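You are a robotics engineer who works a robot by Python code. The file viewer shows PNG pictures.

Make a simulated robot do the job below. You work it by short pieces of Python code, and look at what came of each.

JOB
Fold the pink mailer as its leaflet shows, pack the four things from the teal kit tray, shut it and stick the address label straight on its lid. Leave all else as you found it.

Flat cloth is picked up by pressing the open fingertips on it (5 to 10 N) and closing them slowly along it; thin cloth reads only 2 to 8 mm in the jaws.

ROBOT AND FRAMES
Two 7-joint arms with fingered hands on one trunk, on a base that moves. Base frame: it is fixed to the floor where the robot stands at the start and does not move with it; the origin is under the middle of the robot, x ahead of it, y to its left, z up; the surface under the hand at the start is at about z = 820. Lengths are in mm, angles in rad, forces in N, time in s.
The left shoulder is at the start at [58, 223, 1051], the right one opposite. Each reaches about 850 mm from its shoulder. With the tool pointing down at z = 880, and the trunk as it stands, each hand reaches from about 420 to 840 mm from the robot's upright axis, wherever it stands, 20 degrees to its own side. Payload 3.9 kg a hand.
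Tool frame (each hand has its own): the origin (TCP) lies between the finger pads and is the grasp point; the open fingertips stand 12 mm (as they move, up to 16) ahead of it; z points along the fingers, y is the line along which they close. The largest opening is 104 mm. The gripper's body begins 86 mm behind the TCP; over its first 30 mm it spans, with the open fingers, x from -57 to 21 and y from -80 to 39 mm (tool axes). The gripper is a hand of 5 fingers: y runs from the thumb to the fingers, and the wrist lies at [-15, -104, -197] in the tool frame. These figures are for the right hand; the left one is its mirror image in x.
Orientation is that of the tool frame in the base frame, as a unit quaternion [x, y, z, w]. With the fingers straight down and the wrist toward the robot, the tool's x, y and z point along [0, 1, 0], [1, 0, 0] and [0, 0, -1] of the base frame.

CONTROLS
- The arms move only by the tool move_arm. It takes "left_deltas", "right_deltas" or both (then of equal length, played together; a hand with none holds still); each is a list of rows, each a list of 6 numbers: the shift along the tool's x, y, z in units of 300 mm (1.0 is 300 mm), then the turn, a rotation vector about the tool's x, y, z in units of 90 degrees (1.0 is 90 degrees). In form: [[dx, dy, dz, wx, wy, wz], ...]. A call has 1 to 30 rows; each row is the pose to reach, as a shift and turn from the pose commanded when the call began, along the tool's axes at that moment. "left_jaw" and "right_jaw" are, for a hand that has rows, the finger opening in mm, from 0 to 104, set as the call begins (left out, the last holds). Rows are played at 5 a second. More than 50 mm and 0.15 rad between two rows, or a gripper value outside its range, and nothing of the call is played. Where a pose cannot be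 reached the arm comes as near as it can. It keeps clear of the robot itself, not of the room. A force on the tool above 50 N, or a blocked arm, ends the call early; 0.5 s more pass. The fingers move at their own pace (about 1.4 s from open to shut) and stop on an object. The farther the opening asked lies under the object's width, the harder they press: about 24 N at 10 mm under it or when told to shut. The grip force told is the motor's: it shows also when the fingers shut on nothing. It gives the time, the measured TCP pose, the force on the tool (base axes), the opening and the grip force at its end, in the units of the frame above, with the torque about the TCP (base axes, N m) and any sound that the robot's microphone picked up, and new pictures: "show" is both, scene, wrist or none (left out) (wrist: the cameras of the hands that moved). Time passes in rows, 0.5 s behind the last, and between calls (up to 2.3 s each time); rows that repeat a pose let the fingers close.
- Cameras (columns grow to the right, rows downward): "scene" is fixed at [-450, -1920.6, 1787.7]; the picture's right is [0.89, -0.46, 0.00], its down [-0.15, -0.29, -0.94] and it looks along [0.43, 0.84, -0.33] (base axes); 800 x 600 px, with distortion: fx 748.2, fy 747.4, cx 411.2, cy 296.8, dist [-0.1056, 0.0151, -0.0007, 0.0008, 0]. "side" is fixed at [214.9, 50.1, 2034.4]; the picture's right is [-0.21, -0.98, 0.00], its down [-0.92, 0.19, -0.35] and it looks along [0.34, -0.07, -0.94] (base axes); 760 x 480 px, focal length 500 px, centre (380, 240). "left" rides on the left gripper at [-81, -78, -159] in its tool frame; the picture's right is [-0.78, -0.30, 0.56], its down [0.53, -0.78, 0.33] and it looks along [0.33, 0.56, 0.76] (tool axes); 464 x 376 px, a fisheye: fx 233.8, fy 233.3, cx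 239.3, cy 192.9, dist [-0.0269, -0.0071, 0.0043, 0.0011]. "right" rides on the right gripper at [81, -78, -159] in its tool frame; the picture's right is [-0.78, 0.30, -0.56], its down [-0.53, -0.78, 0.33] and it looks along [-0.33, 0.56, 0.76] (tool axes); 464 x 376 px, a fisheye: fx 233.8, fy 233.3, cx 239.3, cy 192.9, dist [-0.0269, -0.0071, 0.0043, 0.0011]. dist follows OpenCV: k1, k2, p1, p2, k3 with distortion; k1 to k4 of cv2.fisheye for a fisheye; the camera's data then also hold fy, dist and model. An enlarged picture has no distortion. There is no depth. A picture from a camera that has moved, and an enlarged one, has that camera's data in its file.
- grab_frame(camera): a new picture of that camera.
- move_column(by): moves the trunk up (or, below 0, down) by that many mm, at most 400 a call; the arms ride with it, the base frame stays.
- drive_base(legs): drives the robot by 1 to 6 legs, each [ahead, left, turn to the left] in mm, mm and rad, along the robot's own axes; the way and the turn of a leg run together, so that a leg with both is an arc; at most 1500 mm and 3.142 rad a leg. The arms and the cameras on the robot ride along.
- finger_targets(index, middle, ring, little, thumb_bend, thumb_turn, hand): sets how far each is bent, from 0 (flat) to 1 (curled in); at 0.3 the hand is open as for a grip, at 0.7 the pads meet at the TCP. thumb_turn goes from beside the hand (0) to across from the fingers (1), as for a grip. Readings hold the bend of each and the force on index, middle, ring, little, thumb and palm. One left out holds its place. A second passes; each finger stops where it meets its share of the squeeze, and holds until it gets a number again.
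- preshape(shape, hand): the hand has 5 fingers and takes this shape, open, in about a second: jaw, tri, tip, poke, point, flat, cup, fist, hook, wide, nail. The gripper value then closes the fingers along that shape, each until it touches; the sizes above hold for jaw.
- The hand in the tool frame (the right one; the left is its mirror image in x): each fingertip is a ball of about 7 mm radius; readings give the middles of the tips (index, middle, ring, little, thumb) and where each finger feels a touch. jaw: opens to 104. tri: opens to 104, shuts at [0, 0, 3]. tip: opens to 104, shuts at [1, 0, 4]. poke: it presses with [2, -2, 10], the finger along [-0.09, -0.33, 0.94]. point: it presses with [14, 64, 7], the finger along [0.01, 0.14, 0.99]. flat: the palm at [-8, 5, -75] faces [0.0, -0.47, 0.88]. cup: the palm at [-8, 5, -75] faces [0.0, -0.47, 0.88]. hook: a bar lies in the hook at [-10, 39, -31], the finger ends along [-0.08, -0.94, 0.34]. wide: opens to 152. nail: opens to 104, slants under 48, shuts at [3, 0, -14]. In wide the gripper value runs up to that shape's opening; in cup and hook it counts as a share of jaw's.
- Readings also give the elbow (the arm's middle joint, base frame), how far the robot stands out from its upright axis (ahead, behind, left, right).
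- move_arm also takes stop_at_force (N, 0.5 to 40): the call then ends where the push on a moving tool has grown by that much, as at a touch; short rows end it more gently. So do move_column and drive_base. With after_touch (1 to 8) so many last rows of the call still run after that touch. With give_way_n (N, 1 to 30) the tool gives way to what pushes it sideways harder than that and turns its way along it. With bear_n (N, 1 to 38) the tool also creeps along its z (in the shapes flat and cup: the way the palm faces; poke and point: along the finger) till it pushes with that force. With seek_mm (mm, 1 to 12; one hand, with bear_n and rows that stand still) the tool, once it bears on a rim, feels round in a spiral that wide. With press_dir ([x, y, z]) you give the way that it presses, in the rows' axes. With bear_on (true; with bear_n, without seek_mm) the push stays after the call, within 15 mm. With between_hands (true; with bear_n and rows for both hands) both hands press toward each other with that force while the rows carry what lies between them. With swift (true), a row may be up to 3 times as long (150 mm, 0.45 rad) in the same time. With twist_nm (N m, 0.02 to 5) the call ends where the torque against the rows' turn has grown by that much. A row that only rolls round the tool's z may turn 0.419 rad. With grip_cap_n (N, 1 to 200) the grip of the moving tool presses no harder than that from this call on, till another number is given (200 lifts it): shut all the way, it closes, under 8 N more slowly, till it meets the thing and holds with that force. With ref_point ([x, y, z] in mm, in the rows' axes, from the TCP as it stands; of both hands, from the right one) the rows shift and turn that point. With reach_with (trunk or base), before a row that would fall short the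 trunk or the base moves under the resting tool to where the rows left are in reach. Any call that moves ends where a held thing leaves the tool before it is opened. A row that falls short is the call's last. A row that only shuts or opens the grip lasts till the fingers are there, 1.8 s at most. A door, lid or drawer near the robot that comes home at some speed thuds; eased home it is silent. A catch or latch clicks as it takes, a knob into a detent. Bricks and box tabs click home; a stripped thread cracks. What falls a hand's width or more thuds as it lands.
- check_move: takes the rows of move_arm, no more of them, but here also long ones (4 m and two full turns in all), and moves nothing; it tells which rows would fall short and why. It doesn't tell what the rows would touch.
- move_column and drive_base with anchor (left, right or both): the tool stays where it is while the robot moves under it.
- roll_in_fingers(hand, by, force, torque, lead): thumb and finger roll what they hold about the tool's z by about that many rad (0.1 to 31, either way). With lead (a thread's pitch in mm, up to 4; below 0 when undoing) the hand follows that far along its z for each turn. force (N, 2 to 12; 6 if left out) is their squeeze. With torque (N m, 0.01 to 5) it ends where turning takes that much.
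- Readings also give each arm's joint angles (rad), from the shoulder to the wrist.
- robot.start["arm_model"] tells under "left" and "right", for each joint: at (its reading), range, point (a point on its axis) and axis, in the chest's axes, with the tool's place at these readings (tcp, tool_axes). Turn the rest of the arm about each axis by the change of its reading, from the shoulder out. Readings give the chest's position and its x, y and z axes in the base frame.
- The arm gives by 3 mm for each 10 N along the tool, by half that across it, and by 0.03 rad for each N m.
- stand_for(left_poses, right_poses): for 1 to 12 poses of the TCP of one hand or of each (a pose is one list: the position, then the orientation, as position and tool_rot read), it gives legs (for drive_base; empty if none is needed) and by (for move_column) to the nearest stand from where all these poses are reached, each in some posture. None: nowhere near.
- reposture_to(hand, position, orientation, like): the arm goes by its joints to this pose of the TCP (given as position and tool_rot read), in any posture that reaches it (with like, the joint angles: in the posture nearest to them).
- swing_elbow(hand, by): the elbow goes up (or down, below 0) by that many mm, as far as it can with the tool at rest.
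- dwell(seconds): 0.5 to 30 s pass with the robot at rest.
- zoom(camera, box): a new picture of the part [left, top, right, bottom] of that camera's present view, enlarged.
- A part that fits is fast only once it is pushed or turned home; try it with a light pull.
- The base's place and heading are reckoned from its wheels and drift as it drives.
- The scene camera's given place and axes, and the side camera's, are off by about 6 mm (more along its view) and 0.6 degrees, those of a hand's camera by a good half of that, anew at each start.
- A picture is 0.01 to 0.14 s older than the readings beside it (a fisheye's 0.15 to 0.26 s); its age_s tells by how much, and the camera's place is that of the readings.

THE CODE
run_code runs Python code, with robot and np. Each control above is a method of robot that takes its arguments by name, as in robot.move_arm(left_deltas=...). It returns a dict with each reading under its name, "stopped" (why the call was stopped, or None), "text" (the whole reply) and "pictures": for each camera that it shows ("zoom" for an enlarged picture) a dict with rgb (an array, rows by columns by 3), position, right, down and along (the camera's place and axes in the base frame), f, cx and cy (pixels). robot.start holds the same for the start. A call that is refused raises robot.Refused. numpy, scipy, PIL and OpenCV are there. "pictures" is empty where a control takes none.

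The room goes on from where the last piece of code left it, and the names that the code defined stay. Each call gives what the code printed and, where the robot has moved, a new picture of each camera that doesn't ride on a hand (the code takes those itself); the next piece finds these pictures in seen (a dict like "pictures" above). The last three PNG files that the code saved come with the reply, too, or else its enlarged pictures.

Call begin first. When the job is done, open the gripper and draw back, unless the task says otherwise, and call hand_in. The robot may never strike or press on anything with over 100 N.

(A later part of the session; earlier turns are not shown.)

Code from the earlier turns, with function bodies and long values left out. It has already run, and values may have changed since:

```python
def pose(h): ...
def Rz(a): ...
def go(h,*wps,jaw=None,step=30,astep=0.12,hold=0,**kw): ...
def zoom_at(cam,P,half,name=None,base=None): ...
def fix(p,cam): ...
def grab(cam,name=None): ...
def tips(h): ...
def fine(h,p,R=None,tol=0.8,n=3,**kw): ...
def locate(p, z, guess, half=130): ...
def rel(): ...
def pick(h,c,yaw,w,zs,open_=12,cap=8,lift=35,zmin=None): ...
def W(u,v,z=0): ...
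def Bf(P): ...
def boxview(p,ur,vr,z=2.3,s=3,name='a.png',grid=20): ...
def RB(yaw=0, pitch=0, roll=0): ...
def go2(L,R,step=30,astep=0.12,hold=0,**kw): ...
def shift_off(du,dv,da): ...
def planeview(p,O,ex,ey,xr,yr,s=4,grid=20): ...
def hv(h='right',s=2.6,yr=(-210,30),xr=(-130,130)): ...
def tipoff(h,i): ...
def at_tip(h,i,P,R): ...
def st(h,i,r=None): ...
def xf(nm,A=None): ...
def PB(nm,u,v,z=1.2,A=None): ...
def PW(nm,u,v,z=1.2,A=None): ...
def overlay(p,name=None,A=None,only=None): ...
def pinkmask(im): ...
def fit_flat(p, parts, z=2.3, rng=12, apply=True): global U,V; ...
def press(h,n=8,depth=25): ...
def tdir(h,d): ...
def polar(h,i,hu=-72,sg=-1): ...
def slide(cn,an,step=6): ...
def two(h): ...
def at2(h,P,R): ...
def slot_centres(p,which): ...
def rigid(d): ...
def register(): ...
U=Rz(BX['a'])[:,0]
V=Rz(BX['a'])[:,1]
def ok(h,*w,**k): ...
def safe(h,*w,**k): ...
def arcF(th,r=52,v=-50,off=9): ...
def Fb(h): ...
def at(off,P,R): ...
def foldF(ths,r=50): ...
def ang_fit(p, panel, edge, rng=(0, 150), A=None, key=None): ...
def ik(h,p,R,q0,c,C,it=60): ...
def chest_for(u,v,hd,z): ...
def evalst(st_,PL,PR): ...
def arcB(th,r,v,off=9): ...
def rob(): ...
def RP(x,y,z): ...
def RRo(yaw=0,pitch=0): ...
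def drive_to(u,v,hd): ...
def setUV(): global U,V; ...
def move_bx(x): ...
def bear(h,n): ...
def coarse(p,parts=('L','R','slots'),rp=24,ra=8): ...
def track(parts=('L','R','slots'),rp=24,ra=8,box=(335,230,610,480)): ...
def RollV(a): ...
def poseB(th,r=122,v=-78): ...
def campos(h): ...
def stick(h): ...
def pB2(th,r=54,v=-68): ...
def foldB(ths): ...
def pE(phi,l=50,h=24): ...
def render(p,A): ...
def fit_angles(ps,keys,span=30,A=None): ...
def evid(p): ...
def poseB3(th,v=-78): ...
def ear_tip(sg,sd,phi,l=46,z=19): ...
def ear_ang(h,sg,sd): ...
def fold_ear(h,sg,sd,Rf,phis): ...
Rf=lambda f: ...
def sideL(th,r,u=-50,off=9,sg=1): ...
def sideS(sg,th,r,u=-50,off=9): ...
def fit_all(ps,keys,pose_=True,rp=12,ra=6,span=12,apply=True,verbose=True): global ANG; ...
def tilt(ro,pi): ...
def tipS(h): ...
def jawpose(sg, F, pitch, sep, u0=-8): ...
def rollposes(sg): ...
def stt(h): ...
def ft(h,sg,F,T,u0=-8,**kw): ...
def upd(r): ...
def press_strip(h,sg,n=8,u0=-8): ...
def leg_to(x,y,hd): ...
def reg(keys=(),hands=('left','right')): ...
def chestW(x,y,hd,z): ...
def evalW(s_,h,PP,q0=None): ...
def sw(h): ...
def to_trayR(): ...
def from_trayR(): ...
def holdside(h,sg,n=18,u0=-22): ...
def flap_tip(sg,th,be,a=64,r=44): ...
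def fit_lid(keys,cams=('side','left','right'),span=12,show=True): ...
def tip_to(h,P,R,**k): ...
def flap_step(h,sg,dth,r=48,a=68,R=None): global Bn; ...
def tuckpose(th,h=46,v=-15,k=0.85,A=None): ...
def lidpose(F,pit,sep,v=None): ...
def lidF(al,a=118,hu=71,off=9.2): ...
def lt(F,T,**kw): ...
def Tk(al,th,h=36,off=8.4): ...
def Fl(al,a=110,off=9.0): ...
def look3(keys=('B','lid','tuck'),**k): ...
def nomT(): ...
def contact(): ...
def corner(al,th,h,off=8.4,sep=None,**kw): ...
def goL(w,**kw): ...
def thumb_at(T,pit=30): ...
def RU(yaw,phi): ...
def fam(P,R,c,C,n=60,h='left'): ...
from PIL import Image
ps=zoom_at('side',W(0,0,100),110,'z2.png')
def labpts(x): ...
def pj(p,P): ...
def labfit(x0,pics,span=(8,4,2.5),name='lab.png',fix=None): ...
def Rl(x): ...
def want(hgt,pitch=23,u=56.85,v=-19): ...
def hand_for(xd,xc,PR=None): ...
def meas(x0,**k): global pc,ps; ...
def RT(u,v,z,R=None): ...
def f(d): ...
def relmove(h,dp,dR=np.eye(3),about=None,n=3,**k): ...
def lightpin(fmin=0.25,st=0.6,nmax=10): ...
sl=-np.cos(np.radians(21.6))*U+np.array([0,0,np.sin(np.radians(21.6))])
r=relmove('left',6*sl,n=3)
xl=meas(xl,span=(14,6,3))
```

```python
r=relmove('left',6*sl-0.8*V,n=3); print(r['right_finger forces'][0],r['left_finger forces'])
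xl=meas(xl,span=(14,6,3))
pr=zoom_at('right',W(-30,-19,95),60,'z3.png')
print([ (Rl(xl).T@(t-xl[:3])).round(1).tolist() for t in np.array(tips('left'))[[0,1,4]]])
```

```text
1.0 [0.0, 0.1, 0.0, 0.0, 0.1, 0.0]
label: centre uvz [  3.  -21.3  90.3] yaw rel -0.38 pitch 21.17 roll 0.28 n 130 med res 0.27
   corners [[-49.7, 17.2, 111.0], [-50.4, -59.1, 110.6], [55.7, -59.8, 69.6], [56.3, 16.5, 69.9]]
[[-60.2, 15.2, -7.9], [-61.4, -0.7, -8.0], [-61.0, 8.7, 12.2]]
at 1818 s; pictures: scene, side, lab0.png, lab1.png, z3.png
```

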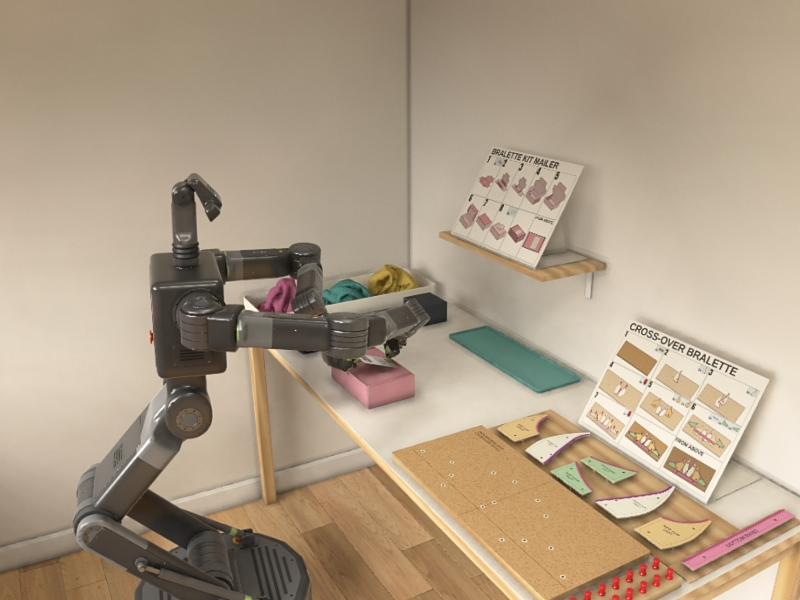

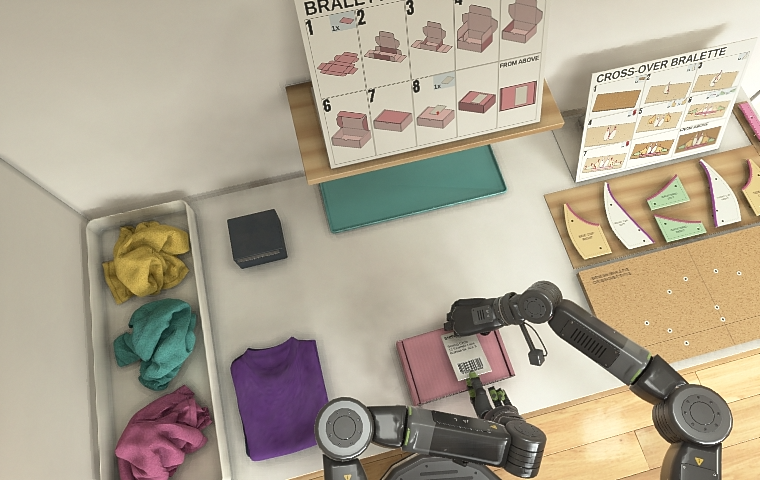

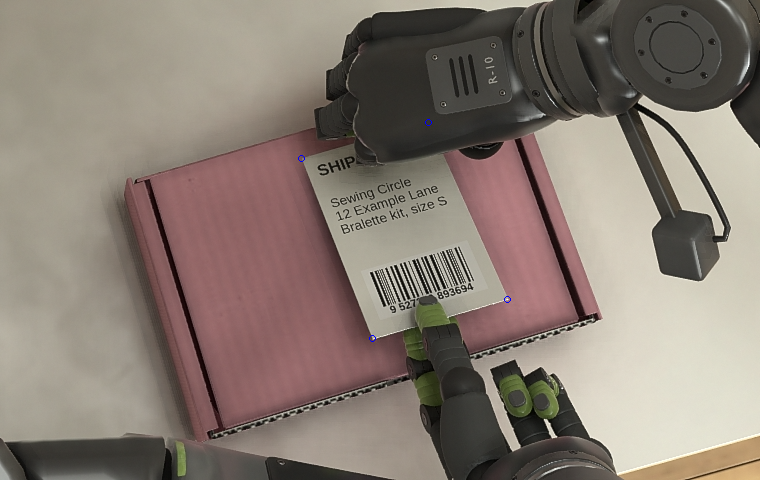

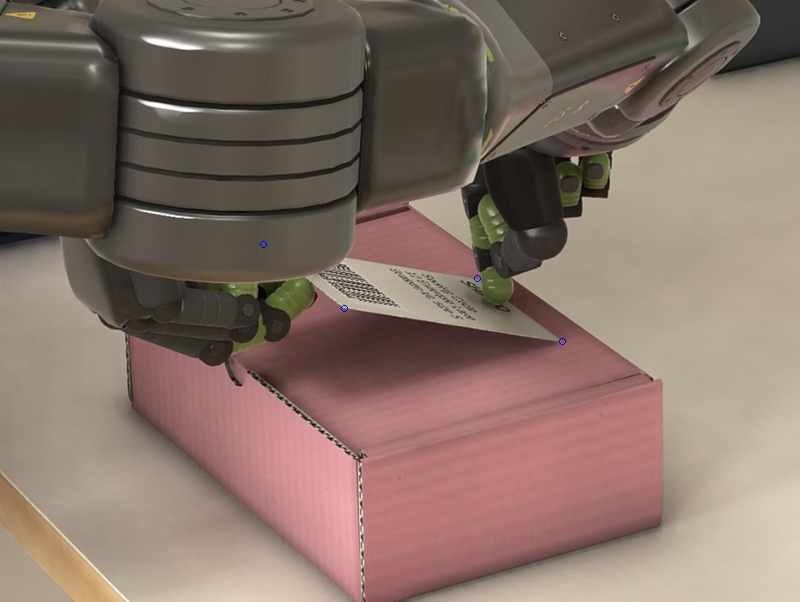

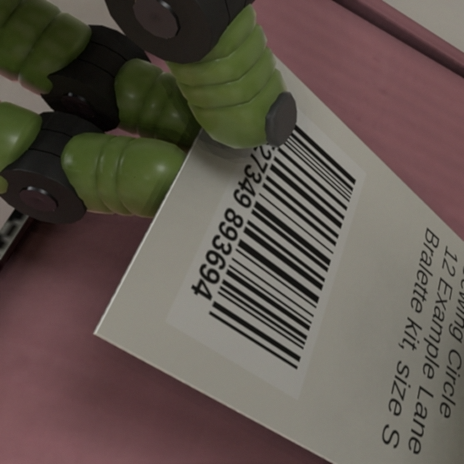

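```python
Tm=np.array(tips('left'))[1]
r=relmove('left',-0.5*V,Rz(9),Tm,n=5,stop_at_force=3); print(r['stopped'],r['right_finger forces'][0],r['left_finger forces'],r['left_joint angles'])
xl=meas(xl,span=(14,6,3))
print([ (Rl(xl).T@(t-xl[:3])).round(1).tolist() for t in np.array(tips('left'))[[0,1,4]]])
```

```text
None 0.9 [0.0, 0.1, 0.1, 0.0, 0.0, 0.0] [1.564, 0.063, -1.66, 1.847, 1.045, -1.73, -0.97]
label: centre uvz [  3.  -21.3  90.2] yaw rel -0.40 pitch 21.13 roll 0.27 n 129 med res 0.25
   corners [[-49.7, 17.2, 110.8], [-50.3, -59.1, 110.5], [55.7, -59.8, 69.5], [56.4, 16.5, 69.9]]
[[-64.4, 15.7, -7.4], [-62.6, -1.9, -6.6], [-63.5, 8.4, 13.0]]
at 1820 s; pictures: scene, side, lab0.png, lab1.png
```

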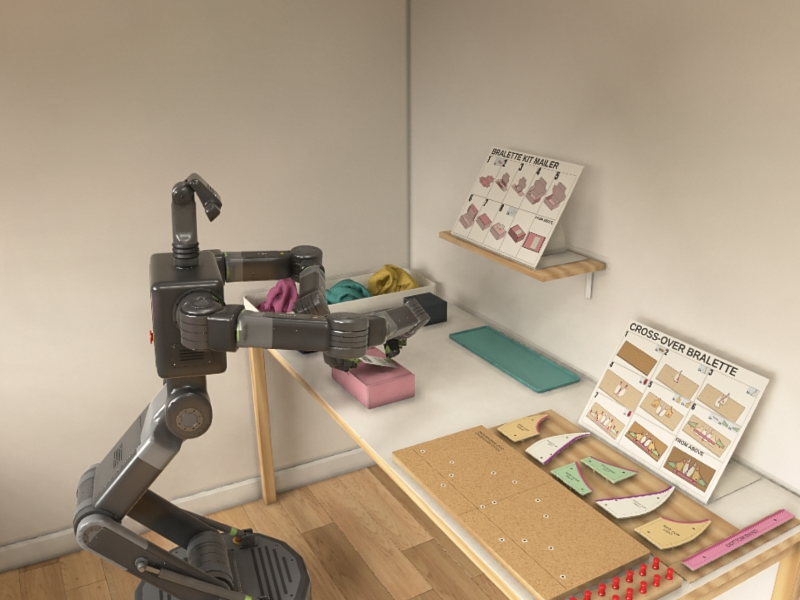

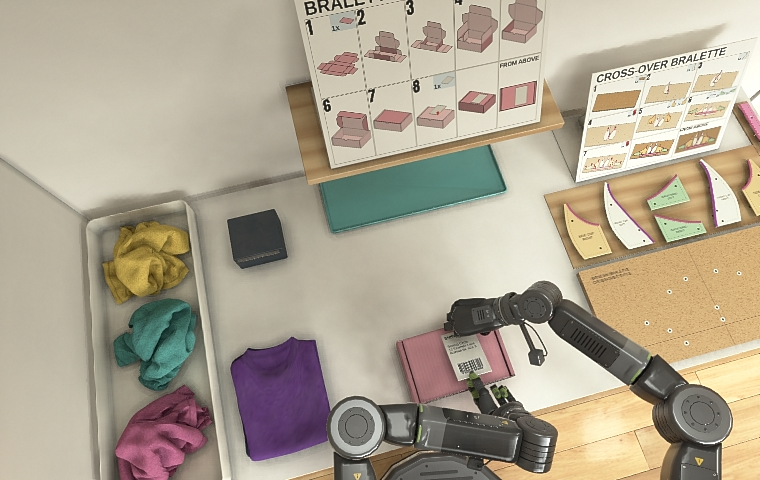

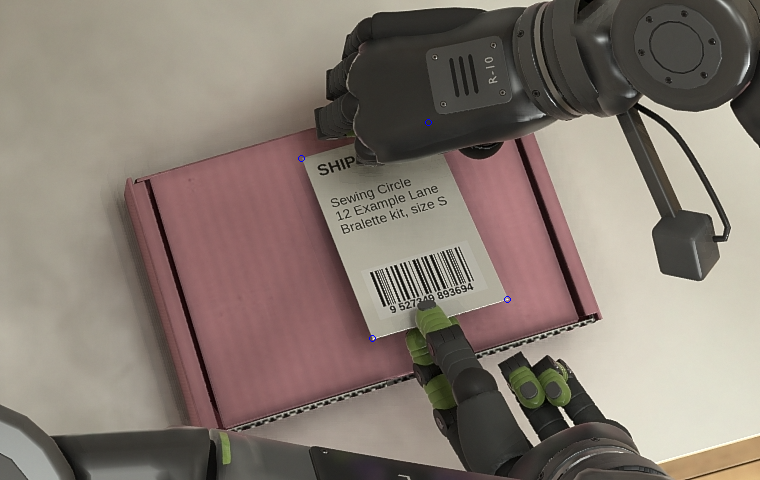

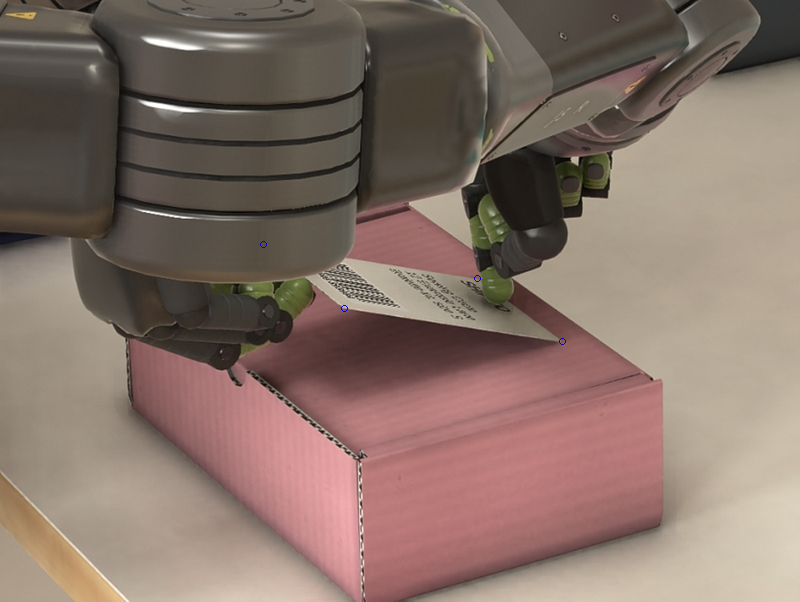

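```python
r=relmove('left',-36*U,n=4,hold=1); print(r['stopped'],r['right_finger forces'][0],r['left_finger forces'],r['left_force'])
x0=want(0.2,0,u=56.5,v=-21.3); x0[3]-=0.4
xl=meas(x0,span=(16,8,3))
pr=zoom_at('right',W(0,-19,75),90,'z3.png')
```

```text
None 0.0 [0.1, 0.1, 0.0, 0.0, 0.1, 0.0] [0.5, 0.7, -0.4]
label: centre uvz [ -0.8 -21.3  68.2] yaw rel 0.25 pitch -1.71 roll -0.11 n 144 med res 0.22
   corners [[-57.8, 16.6, 66.5], [-57.5, -59.7, 66.6], [56.2, -59.2, 70.0], [55.8, 17.0, 69.8]]
at 1821 s; pictures: scene, side, lab0.png, lab1.png, z3.png
```

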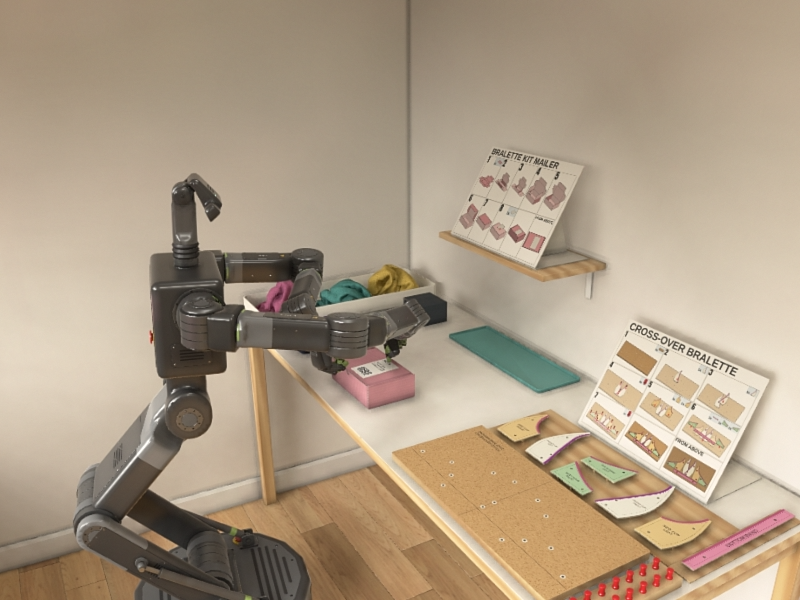

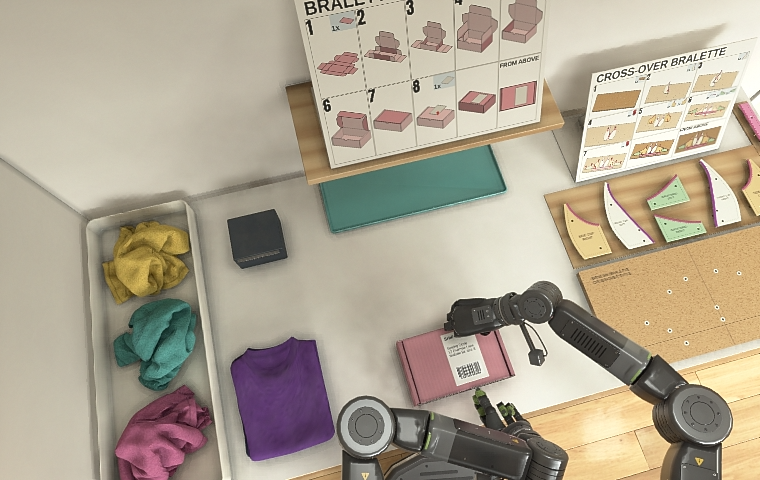

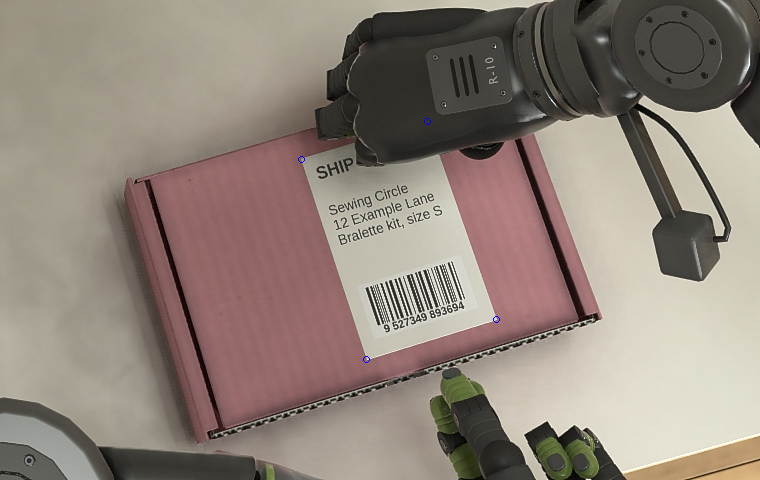

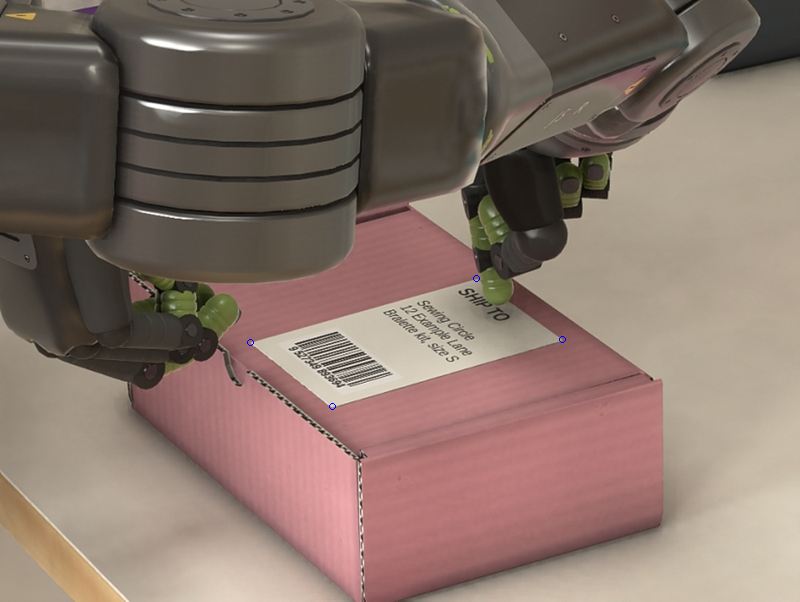

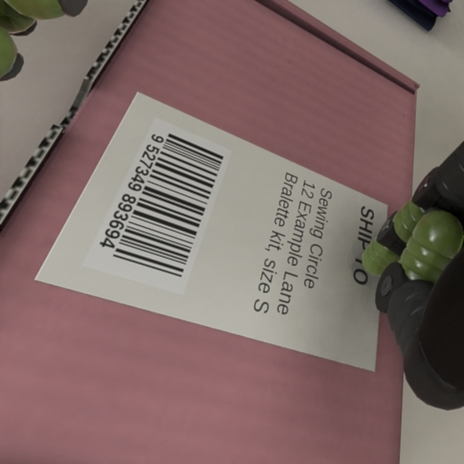

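```python
r=relmove('left',-30*U+np.array([0,0,70.]),n=4)
P,R=pose('left'); r=safe('left',(np.array([300,60,1040.]),RU(4,22)))
print(r['left_joint angles'])
def zl(u): return 68.2+0.03*u
def dab(u,v,n=6,hold=6):
    t=Bf(tips('right')[0])
    go('right',RT(t[0],t[1],max(t[2],zl(u)+20)),step=8,quiet=True)
    go('right',RT(u,v,zl(u)+16),step=20,quiet=True)
    r=relmove('right',np.array([0,0,-14.]),n=10,stop_at_force=2.0)
    P,R=pose('right'); dn=(R.T@np.array([0,0,-1.])).tolist()
    r=robot.move_arm(right_deltas=[[0]*6]*hold,bear_n=n,press_dir=dn); upd(r)
    print((u,v),r['stopped'],'tip',Bf(tips('right')[0]).round(1),'F',r['right_force'],'ff',r['right_finger forces'][0])
    return r
r=dab(0,-21,n=5,hold=10)
xl=meas(xl,span=(8,4,2.5))
r=relmove('right',np.array([0,0,14.]),n=3)
```

```text
[1.878, 0.859, -1.689, 2.32, 1.211, -1.564, -1.47]
(0, -21) None tip [  1.3 -21.5  74.4] F [-2.6, -0.1, 5.0] ff 5.1
label: centre uvz [ -0.8 -21.3  67.7] yaw rel 0.21 pitch -2.13 roll -0.06 n 135 med res 0.24
   corners [[-57.7, 16.6, 65.5], [-57.5, -59.7, 65.6], [56.2, -59.3, 69.9], [55.9, 17.0, 69.8]]
at 1833 s; pictures: scene, side, lab0.png, lab1.png
```

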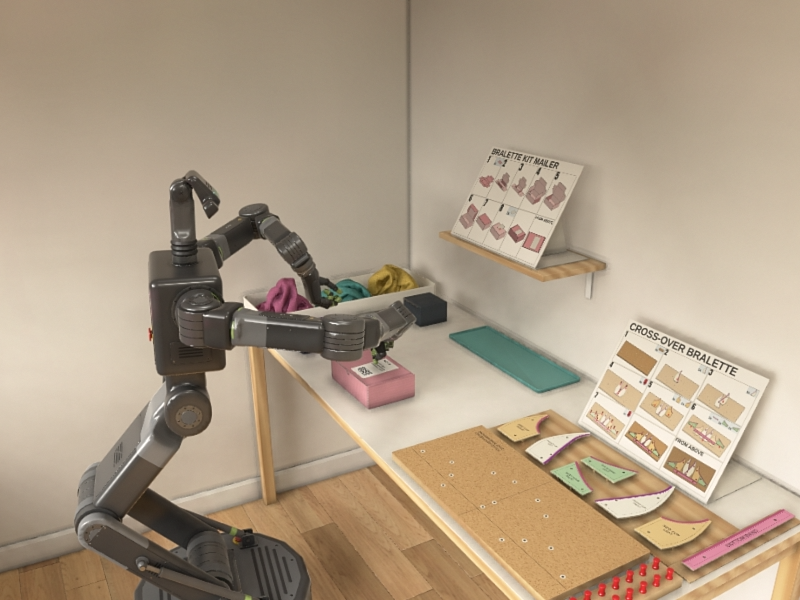

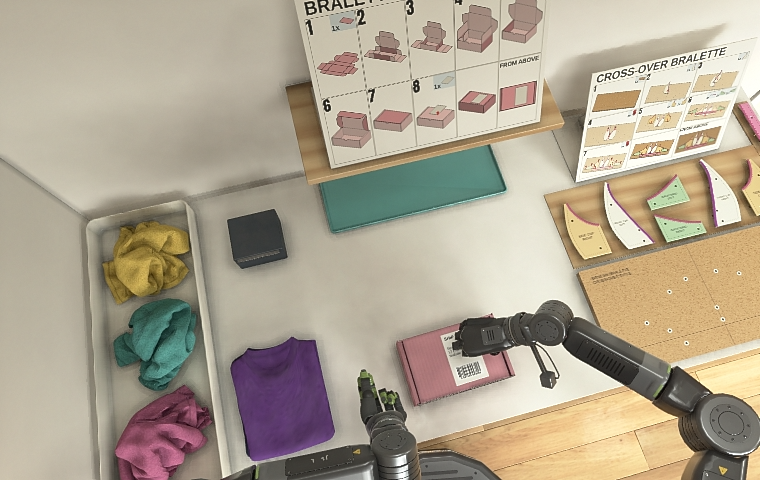

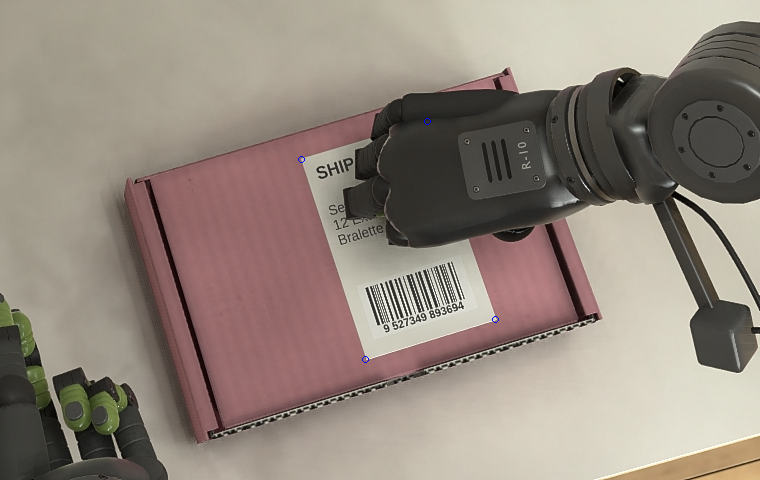

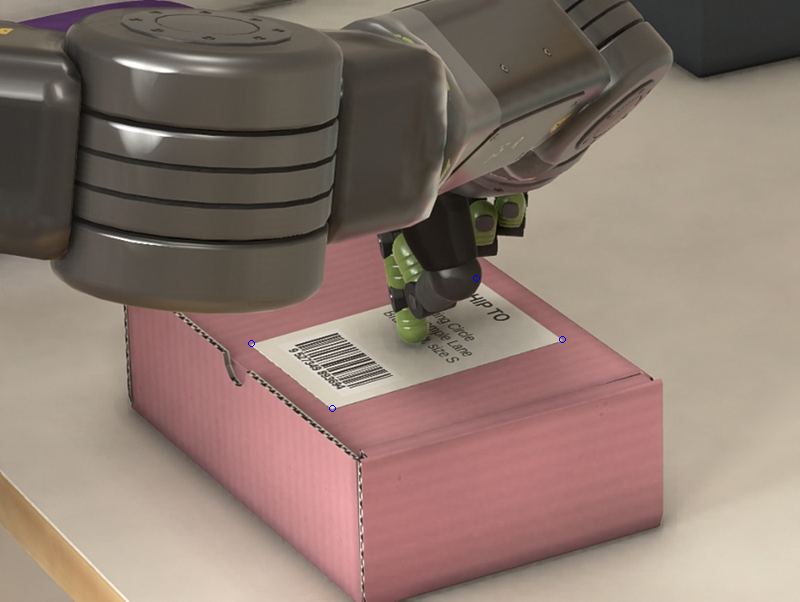

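```python
for u,v in [(44,-21),(44,4),(0,4),(-45,4),(-45,-21),(-45,-47),(0,-47),(44,-47),(22,-21),(-22,-21),(0,-21)]:
    r=dab(u,v,n=7,hold=8)
r=relmove('right',np.array([0,0,25.]),n=3)
r=safe('right',RT(20,-170,230))
xl=meas(xl,span=(8,4,2.5))
boxview(ps,(-90,90),(-130,130),z=69,s=4,name='a.png',grid=10)
```

```text
(44, -21) None tip [ 43.  -22.3  78.3] F [-1.6, -1.1, 7.8] ff 7.8
(44, 4) None tip [45.1  3.6 79.1] F [-1.0, 1.2, 7.3] ff 7.2
(0, 4) None tip [-1.2  4.  75. ] F [-0.7, -1.0, 7.3] ff 7.3
(-45, 4) None tip [-44.2   1.8  73.1] F [-0.5, -1.3, 6.6] ff 6.5
(-45, -21) None tip [-45.2 -21.5  72.8] F [-0.5, -0.4, 7.6] ff 7.0
(-45, -47) None tip [-43.9 -48.1  72.5] F [-1.1, -1.1, 7.9] ff 7.9
(0, -47) None tip [  1.2 -45.6  76.4] F [-0.3, 1.2, 6.1] ff 6.1
(44, -47) None tip [ 44.1 -47.8  76. ] F [-2.0, -2.0, 6.6] ff 7.0
(22, -21) None tip [ 19.9 -21.6  75.6] F [-0.4, 1.4, 6.7] ff 7.2
(-22, -21) None tip [-23.6 -19.4  75.7] F [-2.2, -1.1, 7.5] ff 7.4
(0, -21) None tip [  1.7 -23.8  75. ] F [-1.7, -1.2, 7.1] ff 6.9
label: centre uvz [ -0.4 -21.3  67.8] yaw rel 0.31 pitch -1.90 roll -0.12 n 164 med res 0.03
   corners [[-57.4, 16.5, 65.8], [-57.0, -59.8, 66.0], [56.6, -59.1, 69.7], [56.2, 17.2, 69.6]]
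at 1901 s; pictures: scene, side, lab0.png, lab1.png, a.png
```

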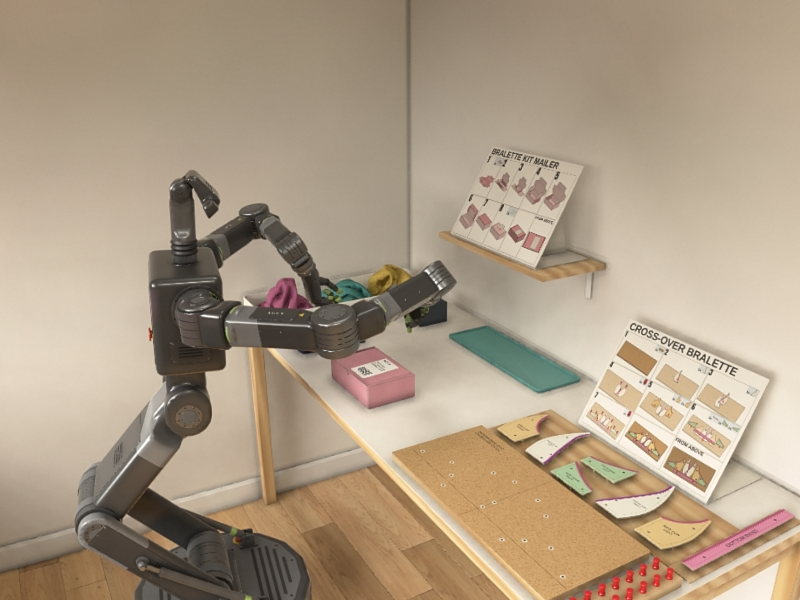

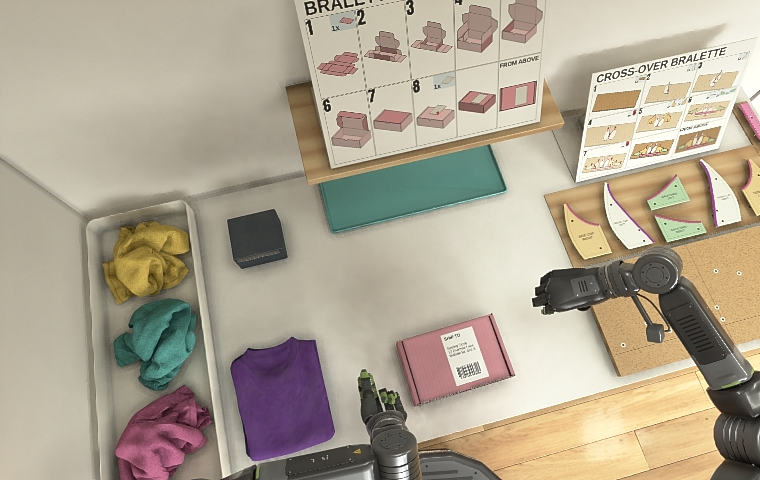

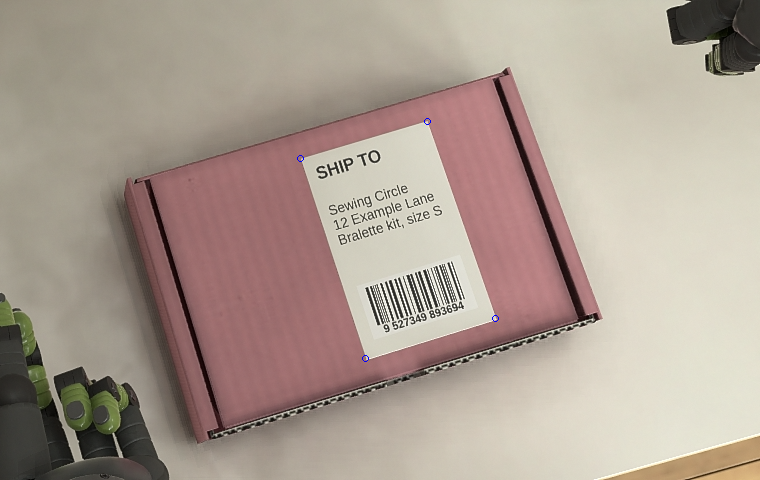

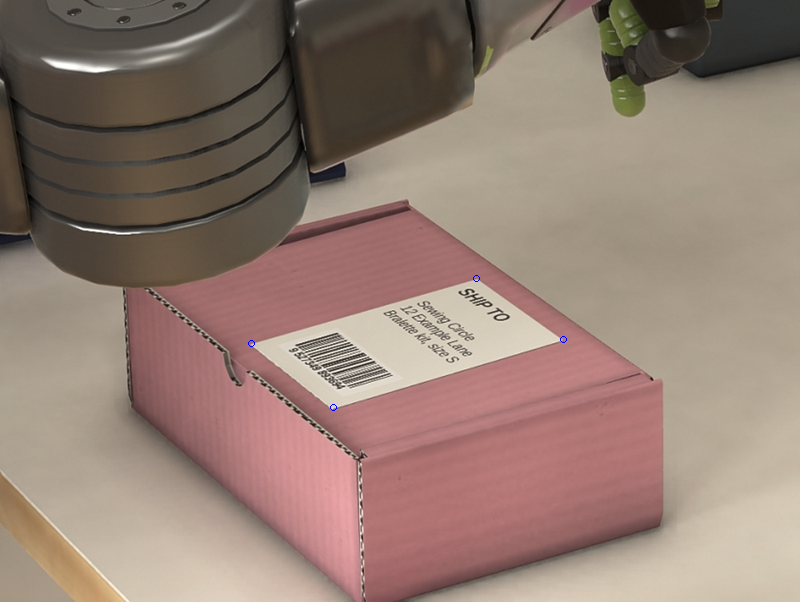

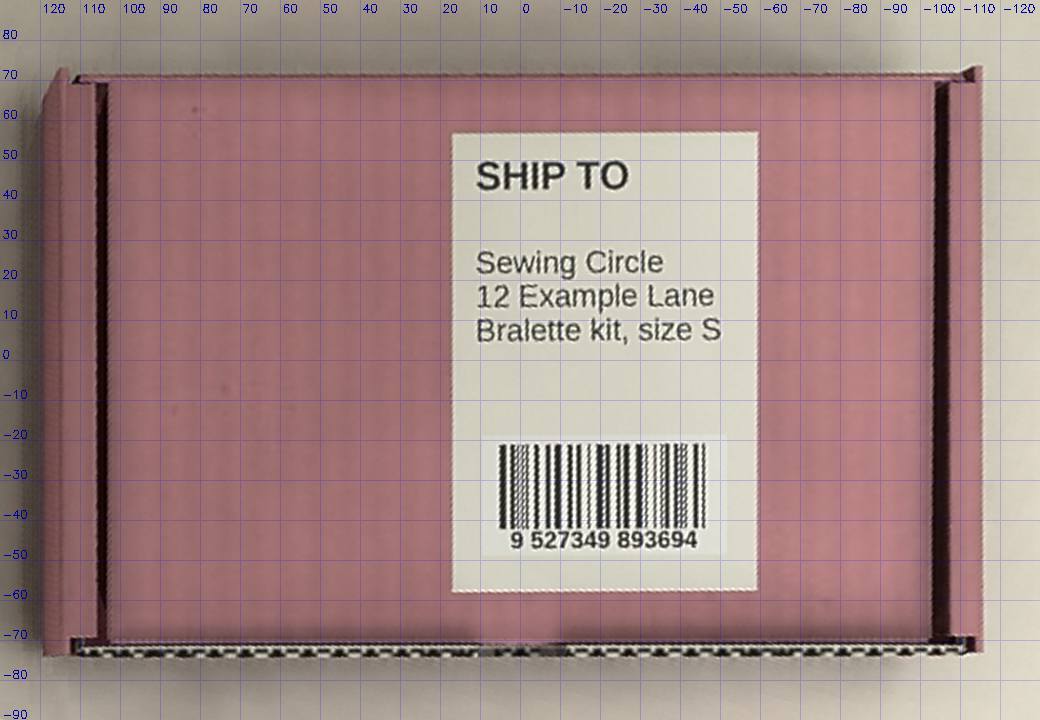

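```python
r=safe('right',RT(0,-40,130)); go('right',RT(0,-24,zl(0)+14),step=15,quiet=True)
r=relmove('right',np.array([0,0,-12.]),n=12,stop_at_force=1.5)
P,R=pose('right'); dn=(R.T@np.array([0,0,-1.])).tolist()
r=robot.move_arm(right_deltas=[[0]*6]*5,bear_n=1.3,press_dir=dn); upd(r); print(r['right_force'],r['right_finger forces'][0],Bf(tips('right')[0]).round(1))
r=relmove('right',6*V,n=6,hold=2,bear_n=1.3,press_dir=dn); print(r['stopped'],r['right_force'],r['right_finger forces'][0],Bf(tips('right')[0]).round(1))
r=relmove('right',np.array([0,0,25.]),n=3)
r=safe('right',RT(20,-170,230))
xl=meas(xl,span=(14,6,2.5))
boxview(ps,(-90,90),(-130,130),z=69,s=4,name='a.png',grid=10)
```

```text
[-0.5, 0.7, -0.5] 0.4 [  0.  -24.6  76.1]
None [0.2, -1.3, 3.6] 3.2 [ -0.8 -19.5  74.5]
label: centre uvz [ -0.4 -21.3  67.8] yaw rel 0.33 pitch -1.90 roll -0.12 n 163 med res 0.04
   corners [[-57.4, 16.5, 65.8], [-57.0, -59.8, 66.0], [56.7, -59.1, 69.7], [56.2, 17.2, 69.6]]
at 1913 s; pictures: scene, side, lab0.png, lab1.png, a.png
```

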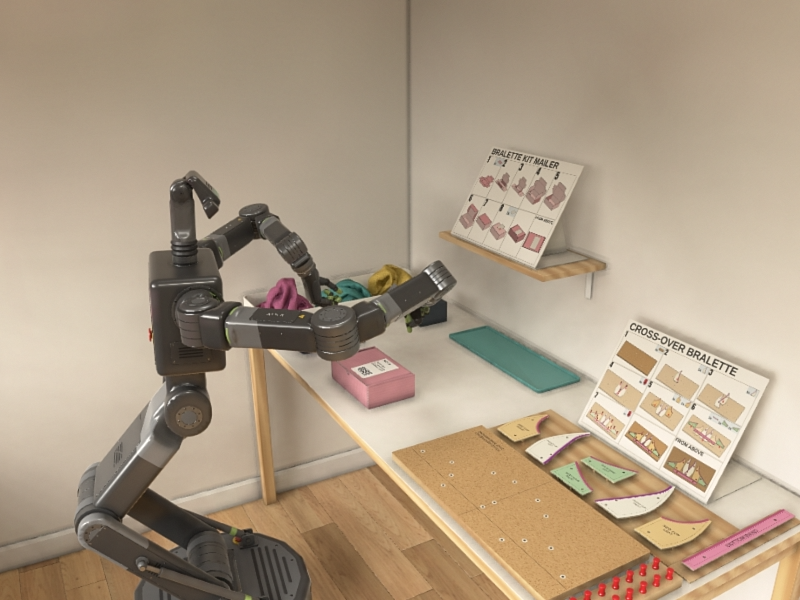

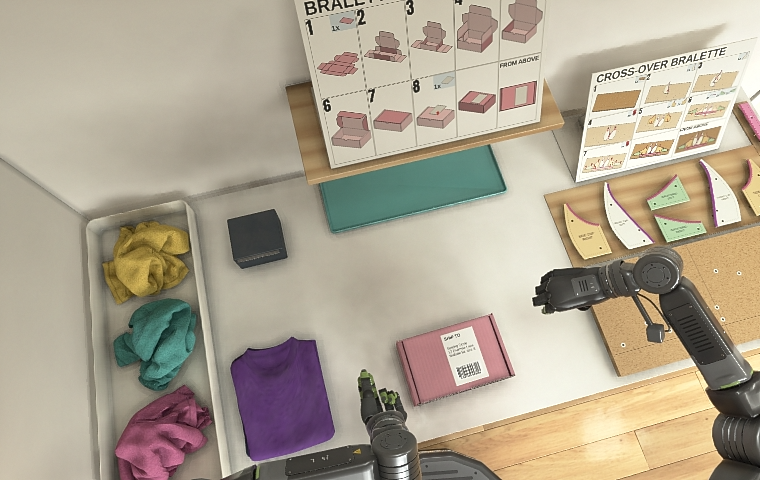

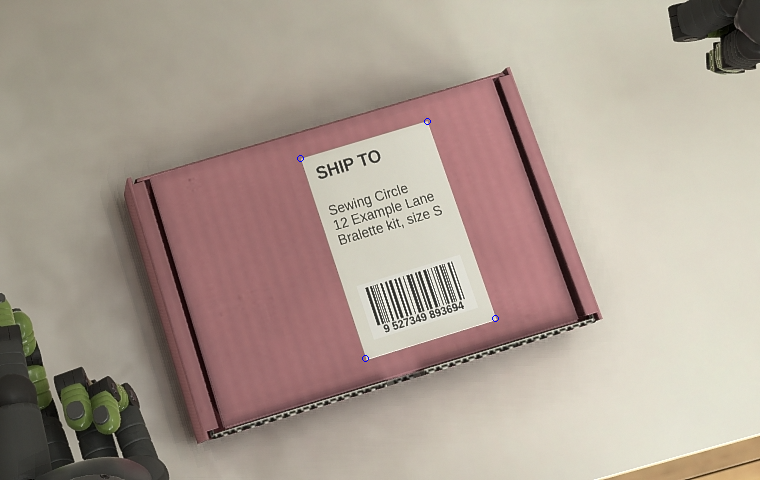

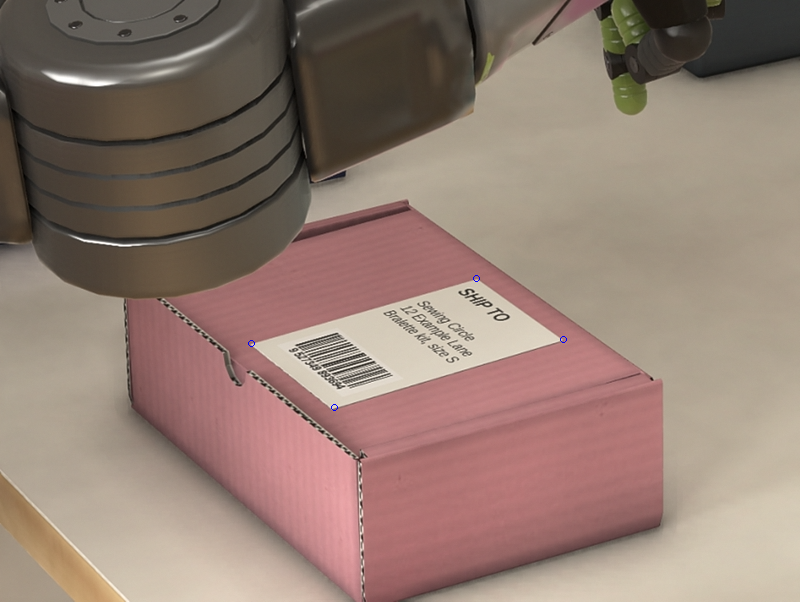

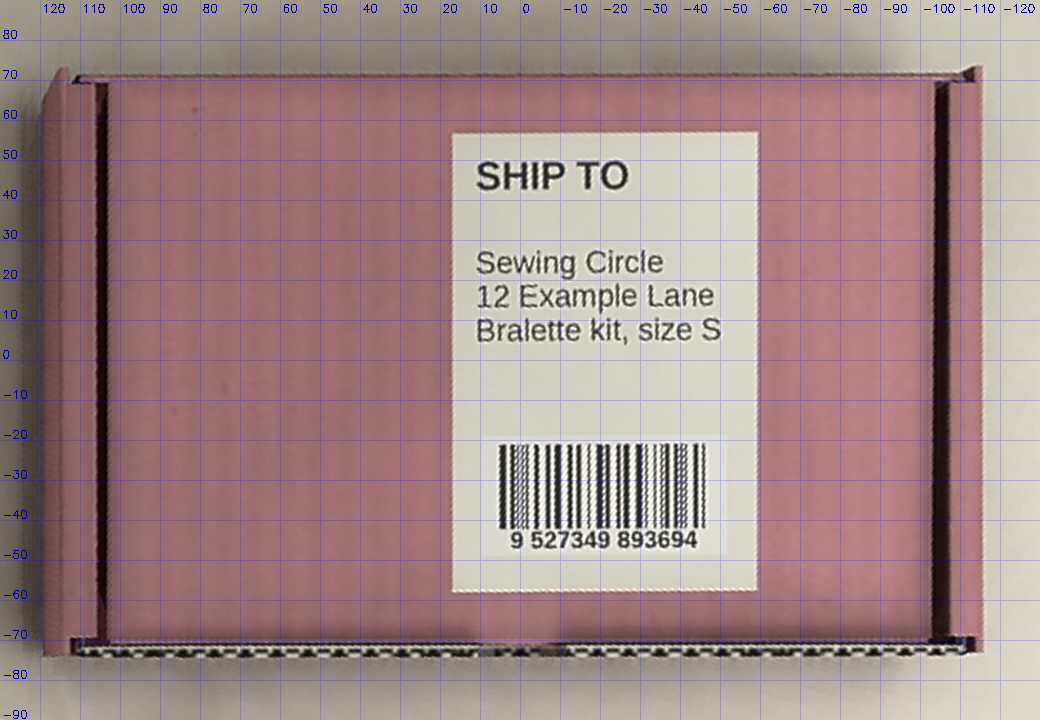

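```python
def dab2(u,v,n=8):
    t=Bf(tips('right')[0])
    go('right',RT(t[0],t[1],max(t[2],98)),step=10,quiet=True)
    safe('right',RT(u,v,98)); fine('right',*RT(u,v,86))
    r=relmove('right',np.array([0,0,-14.]),n=10,stop_at_force=2.5)
    P,R=pose('right'); dn=(R.T@np.array([0,0,-1.])).tolist()
    r=robot.move_arm(right_deltas=[[0]*6]*6,bear_n=n,press_dir=dn); upd(r)
    print((u,v),r['stopped'],'tip',Bf(tips('right')[0]).round(1),'F',r['right_force'])
    r=relmove('right',np.array([0,0,20.]),n=3)
for u,v in [(33,-110.5),(-35,-110.5),(-35,110),(33,110)]:
    dab2(u,v)
r=relmove('right',np.array([0,0,40.]),n=3)
r=safe('right',RT(20,-170,230))
xl=meas(xl,span=(14,6,2.5))
boxview(ps,(-90,90),(-130,130),z=69,s=4,name='a.png',grid=10)
```

```text
right fine err [ 0.1 -1.3 -0. ]
(33, -110.5) None tip [  33.4 -110.1   78.7] F [-2.5, -0.6, 8.3]
right fine err [1.4 1.3 0.9]
(-35, -110.5) None tip [ -33.8 -108.    76.2] F [-0.8, 0.7, 8.4]
right fine err [ 0.3  0.4 -0.2]
(-35, 110) None tip [-33.5 110.   76. ] F [0.1, 1.1, 7.5]
right fine err [-0.5  0.1  0.1]
(33, 110) None tip [ 32.7 111.7  75.6] F [-1.5, -0.2, 6.8]
label: centre uvz [ -0.2 -21.5  67.8] yaw rel 0.41 pitch -1.93 roll -0.12 n 164 med res 0.03
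   corners [[-57.3, 16.2, 65.8], [-56.7, -60.1, 66.0], [56.9, -59.3, 69.8], [56.4, 17.0, 69.6]]
at 1952 s; pictures: scene, side, lab0.png, lab1.png, a.png
```

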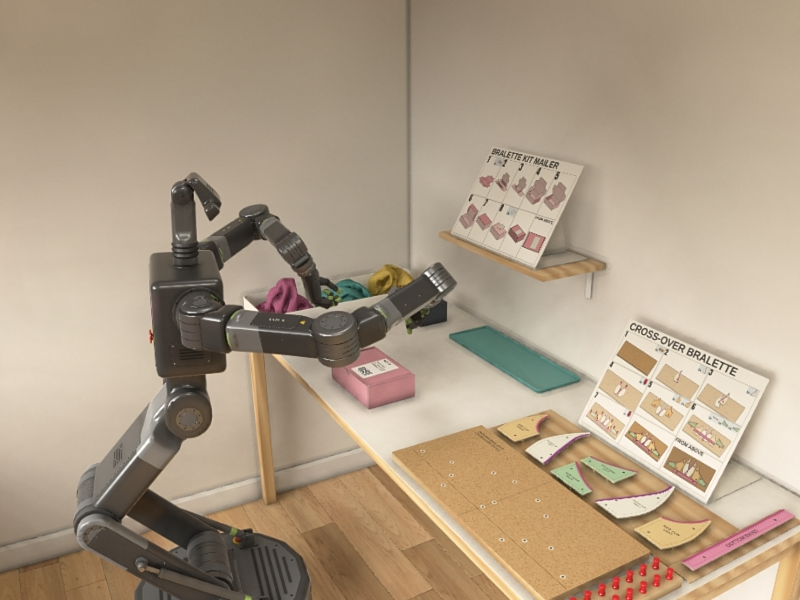

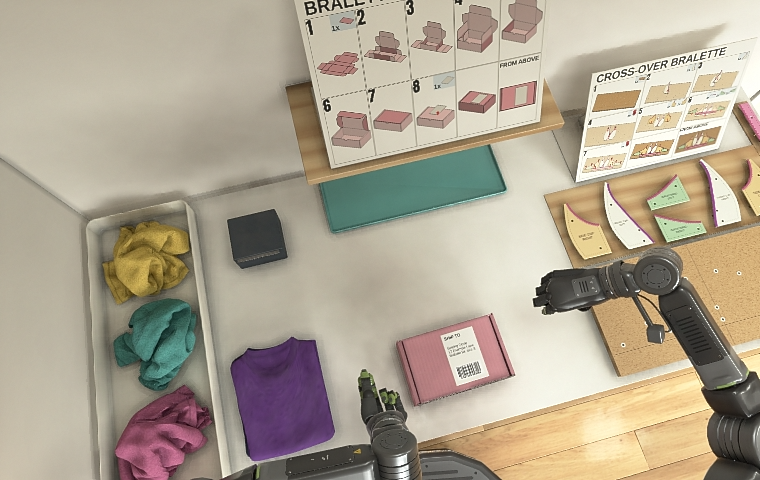

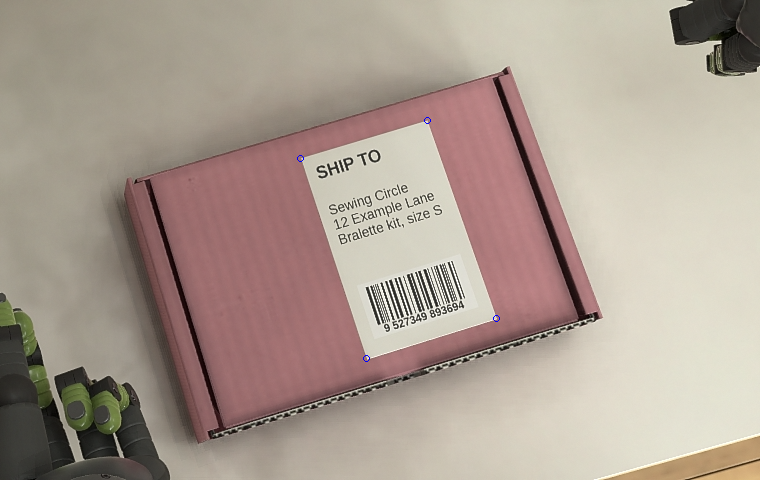

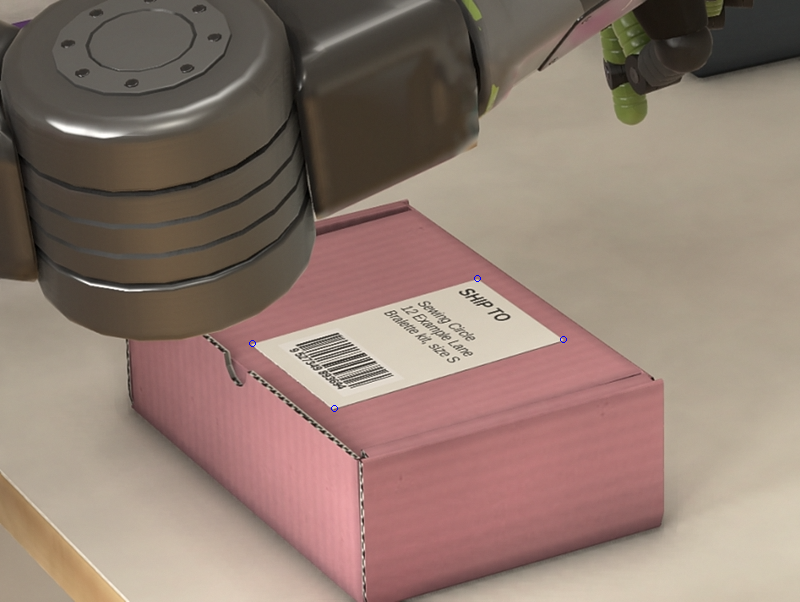

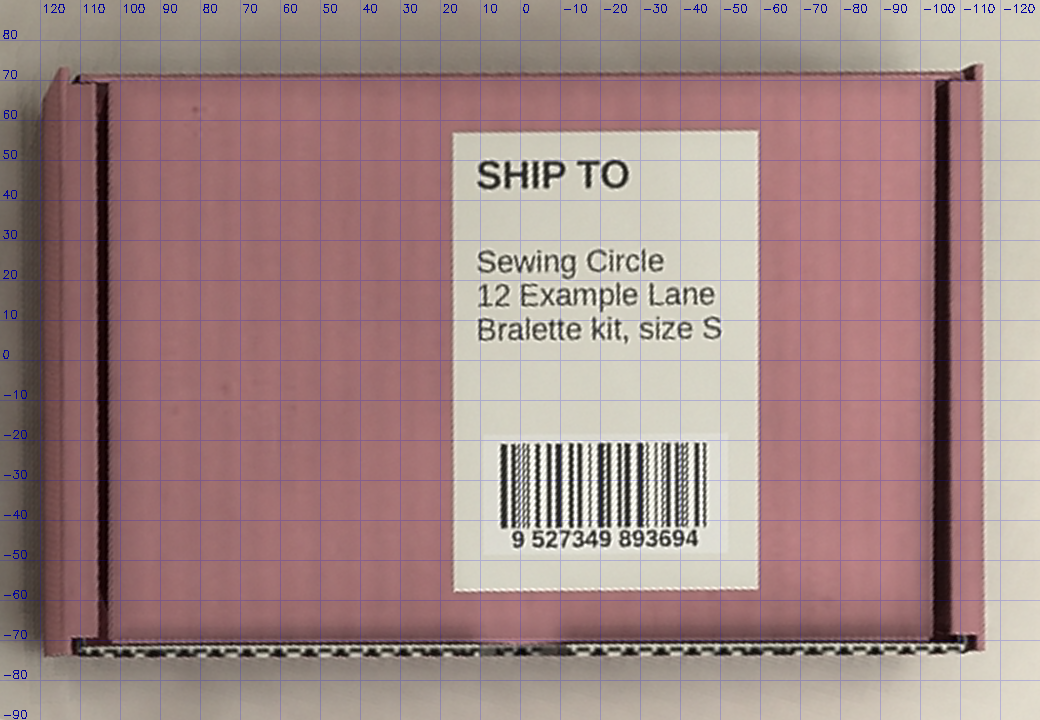

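```python
r=robot.preshape(shape='jaw',hand='right'); upd(r)
r=robot.preshape(shape='jaw',hand='left'); upd(r)
r=robot.move_arm(left_deltas=[[0]*6]*3,right_deltas=[[0]*6]*3,left_jaw=100,right_jaw=100,grip_cap_n=200); upd(r)
print(r['left_width'],r['right_width'])
r=robot.drive_base(legs=[[-280,0,0]]); upd(r); print(r['stopped'],r['left_position'],r['right_position'])
r=robot.dwell(seconds=10); upd(r)
xl=meas(xl,span=(8,4,2.5))
print(list(robot.start['pictures'].keys()))
g=grab('side'); g2=grab('scene')
A=robot.start['pictures']['side']['rgb']; B=robot.start['pictures']['scene']['rgb']
top=np.hstack([A,g['rgb']]); bot=np.hstack([B[120:600,20:780],g2['rgb'][120:600,20:780]])
Image.fromarray(np.vstack([top,bot])).save('cmp.png')
```

```text
95.3 96.7
None [21.0, 99.6, 1039.9] [73.7, -276.6, 1051.4]
label: centre uvz [ -0.2 -21.5  67.8] yaw rel 0.40 pitch -1.93 roll -0.11 n 163 med res 0.05
   corners [[-57.3, 16.2, 65.8], [-56.7, -60.0, 65.9], [56.9, -59.3, 69.8], [56.4, 17.0, 69.6]]
['scene', 'right', 'left', 'side']
at 1968 s; pictures: scene, side, lab0.png, lab1.png, cmp.png
```

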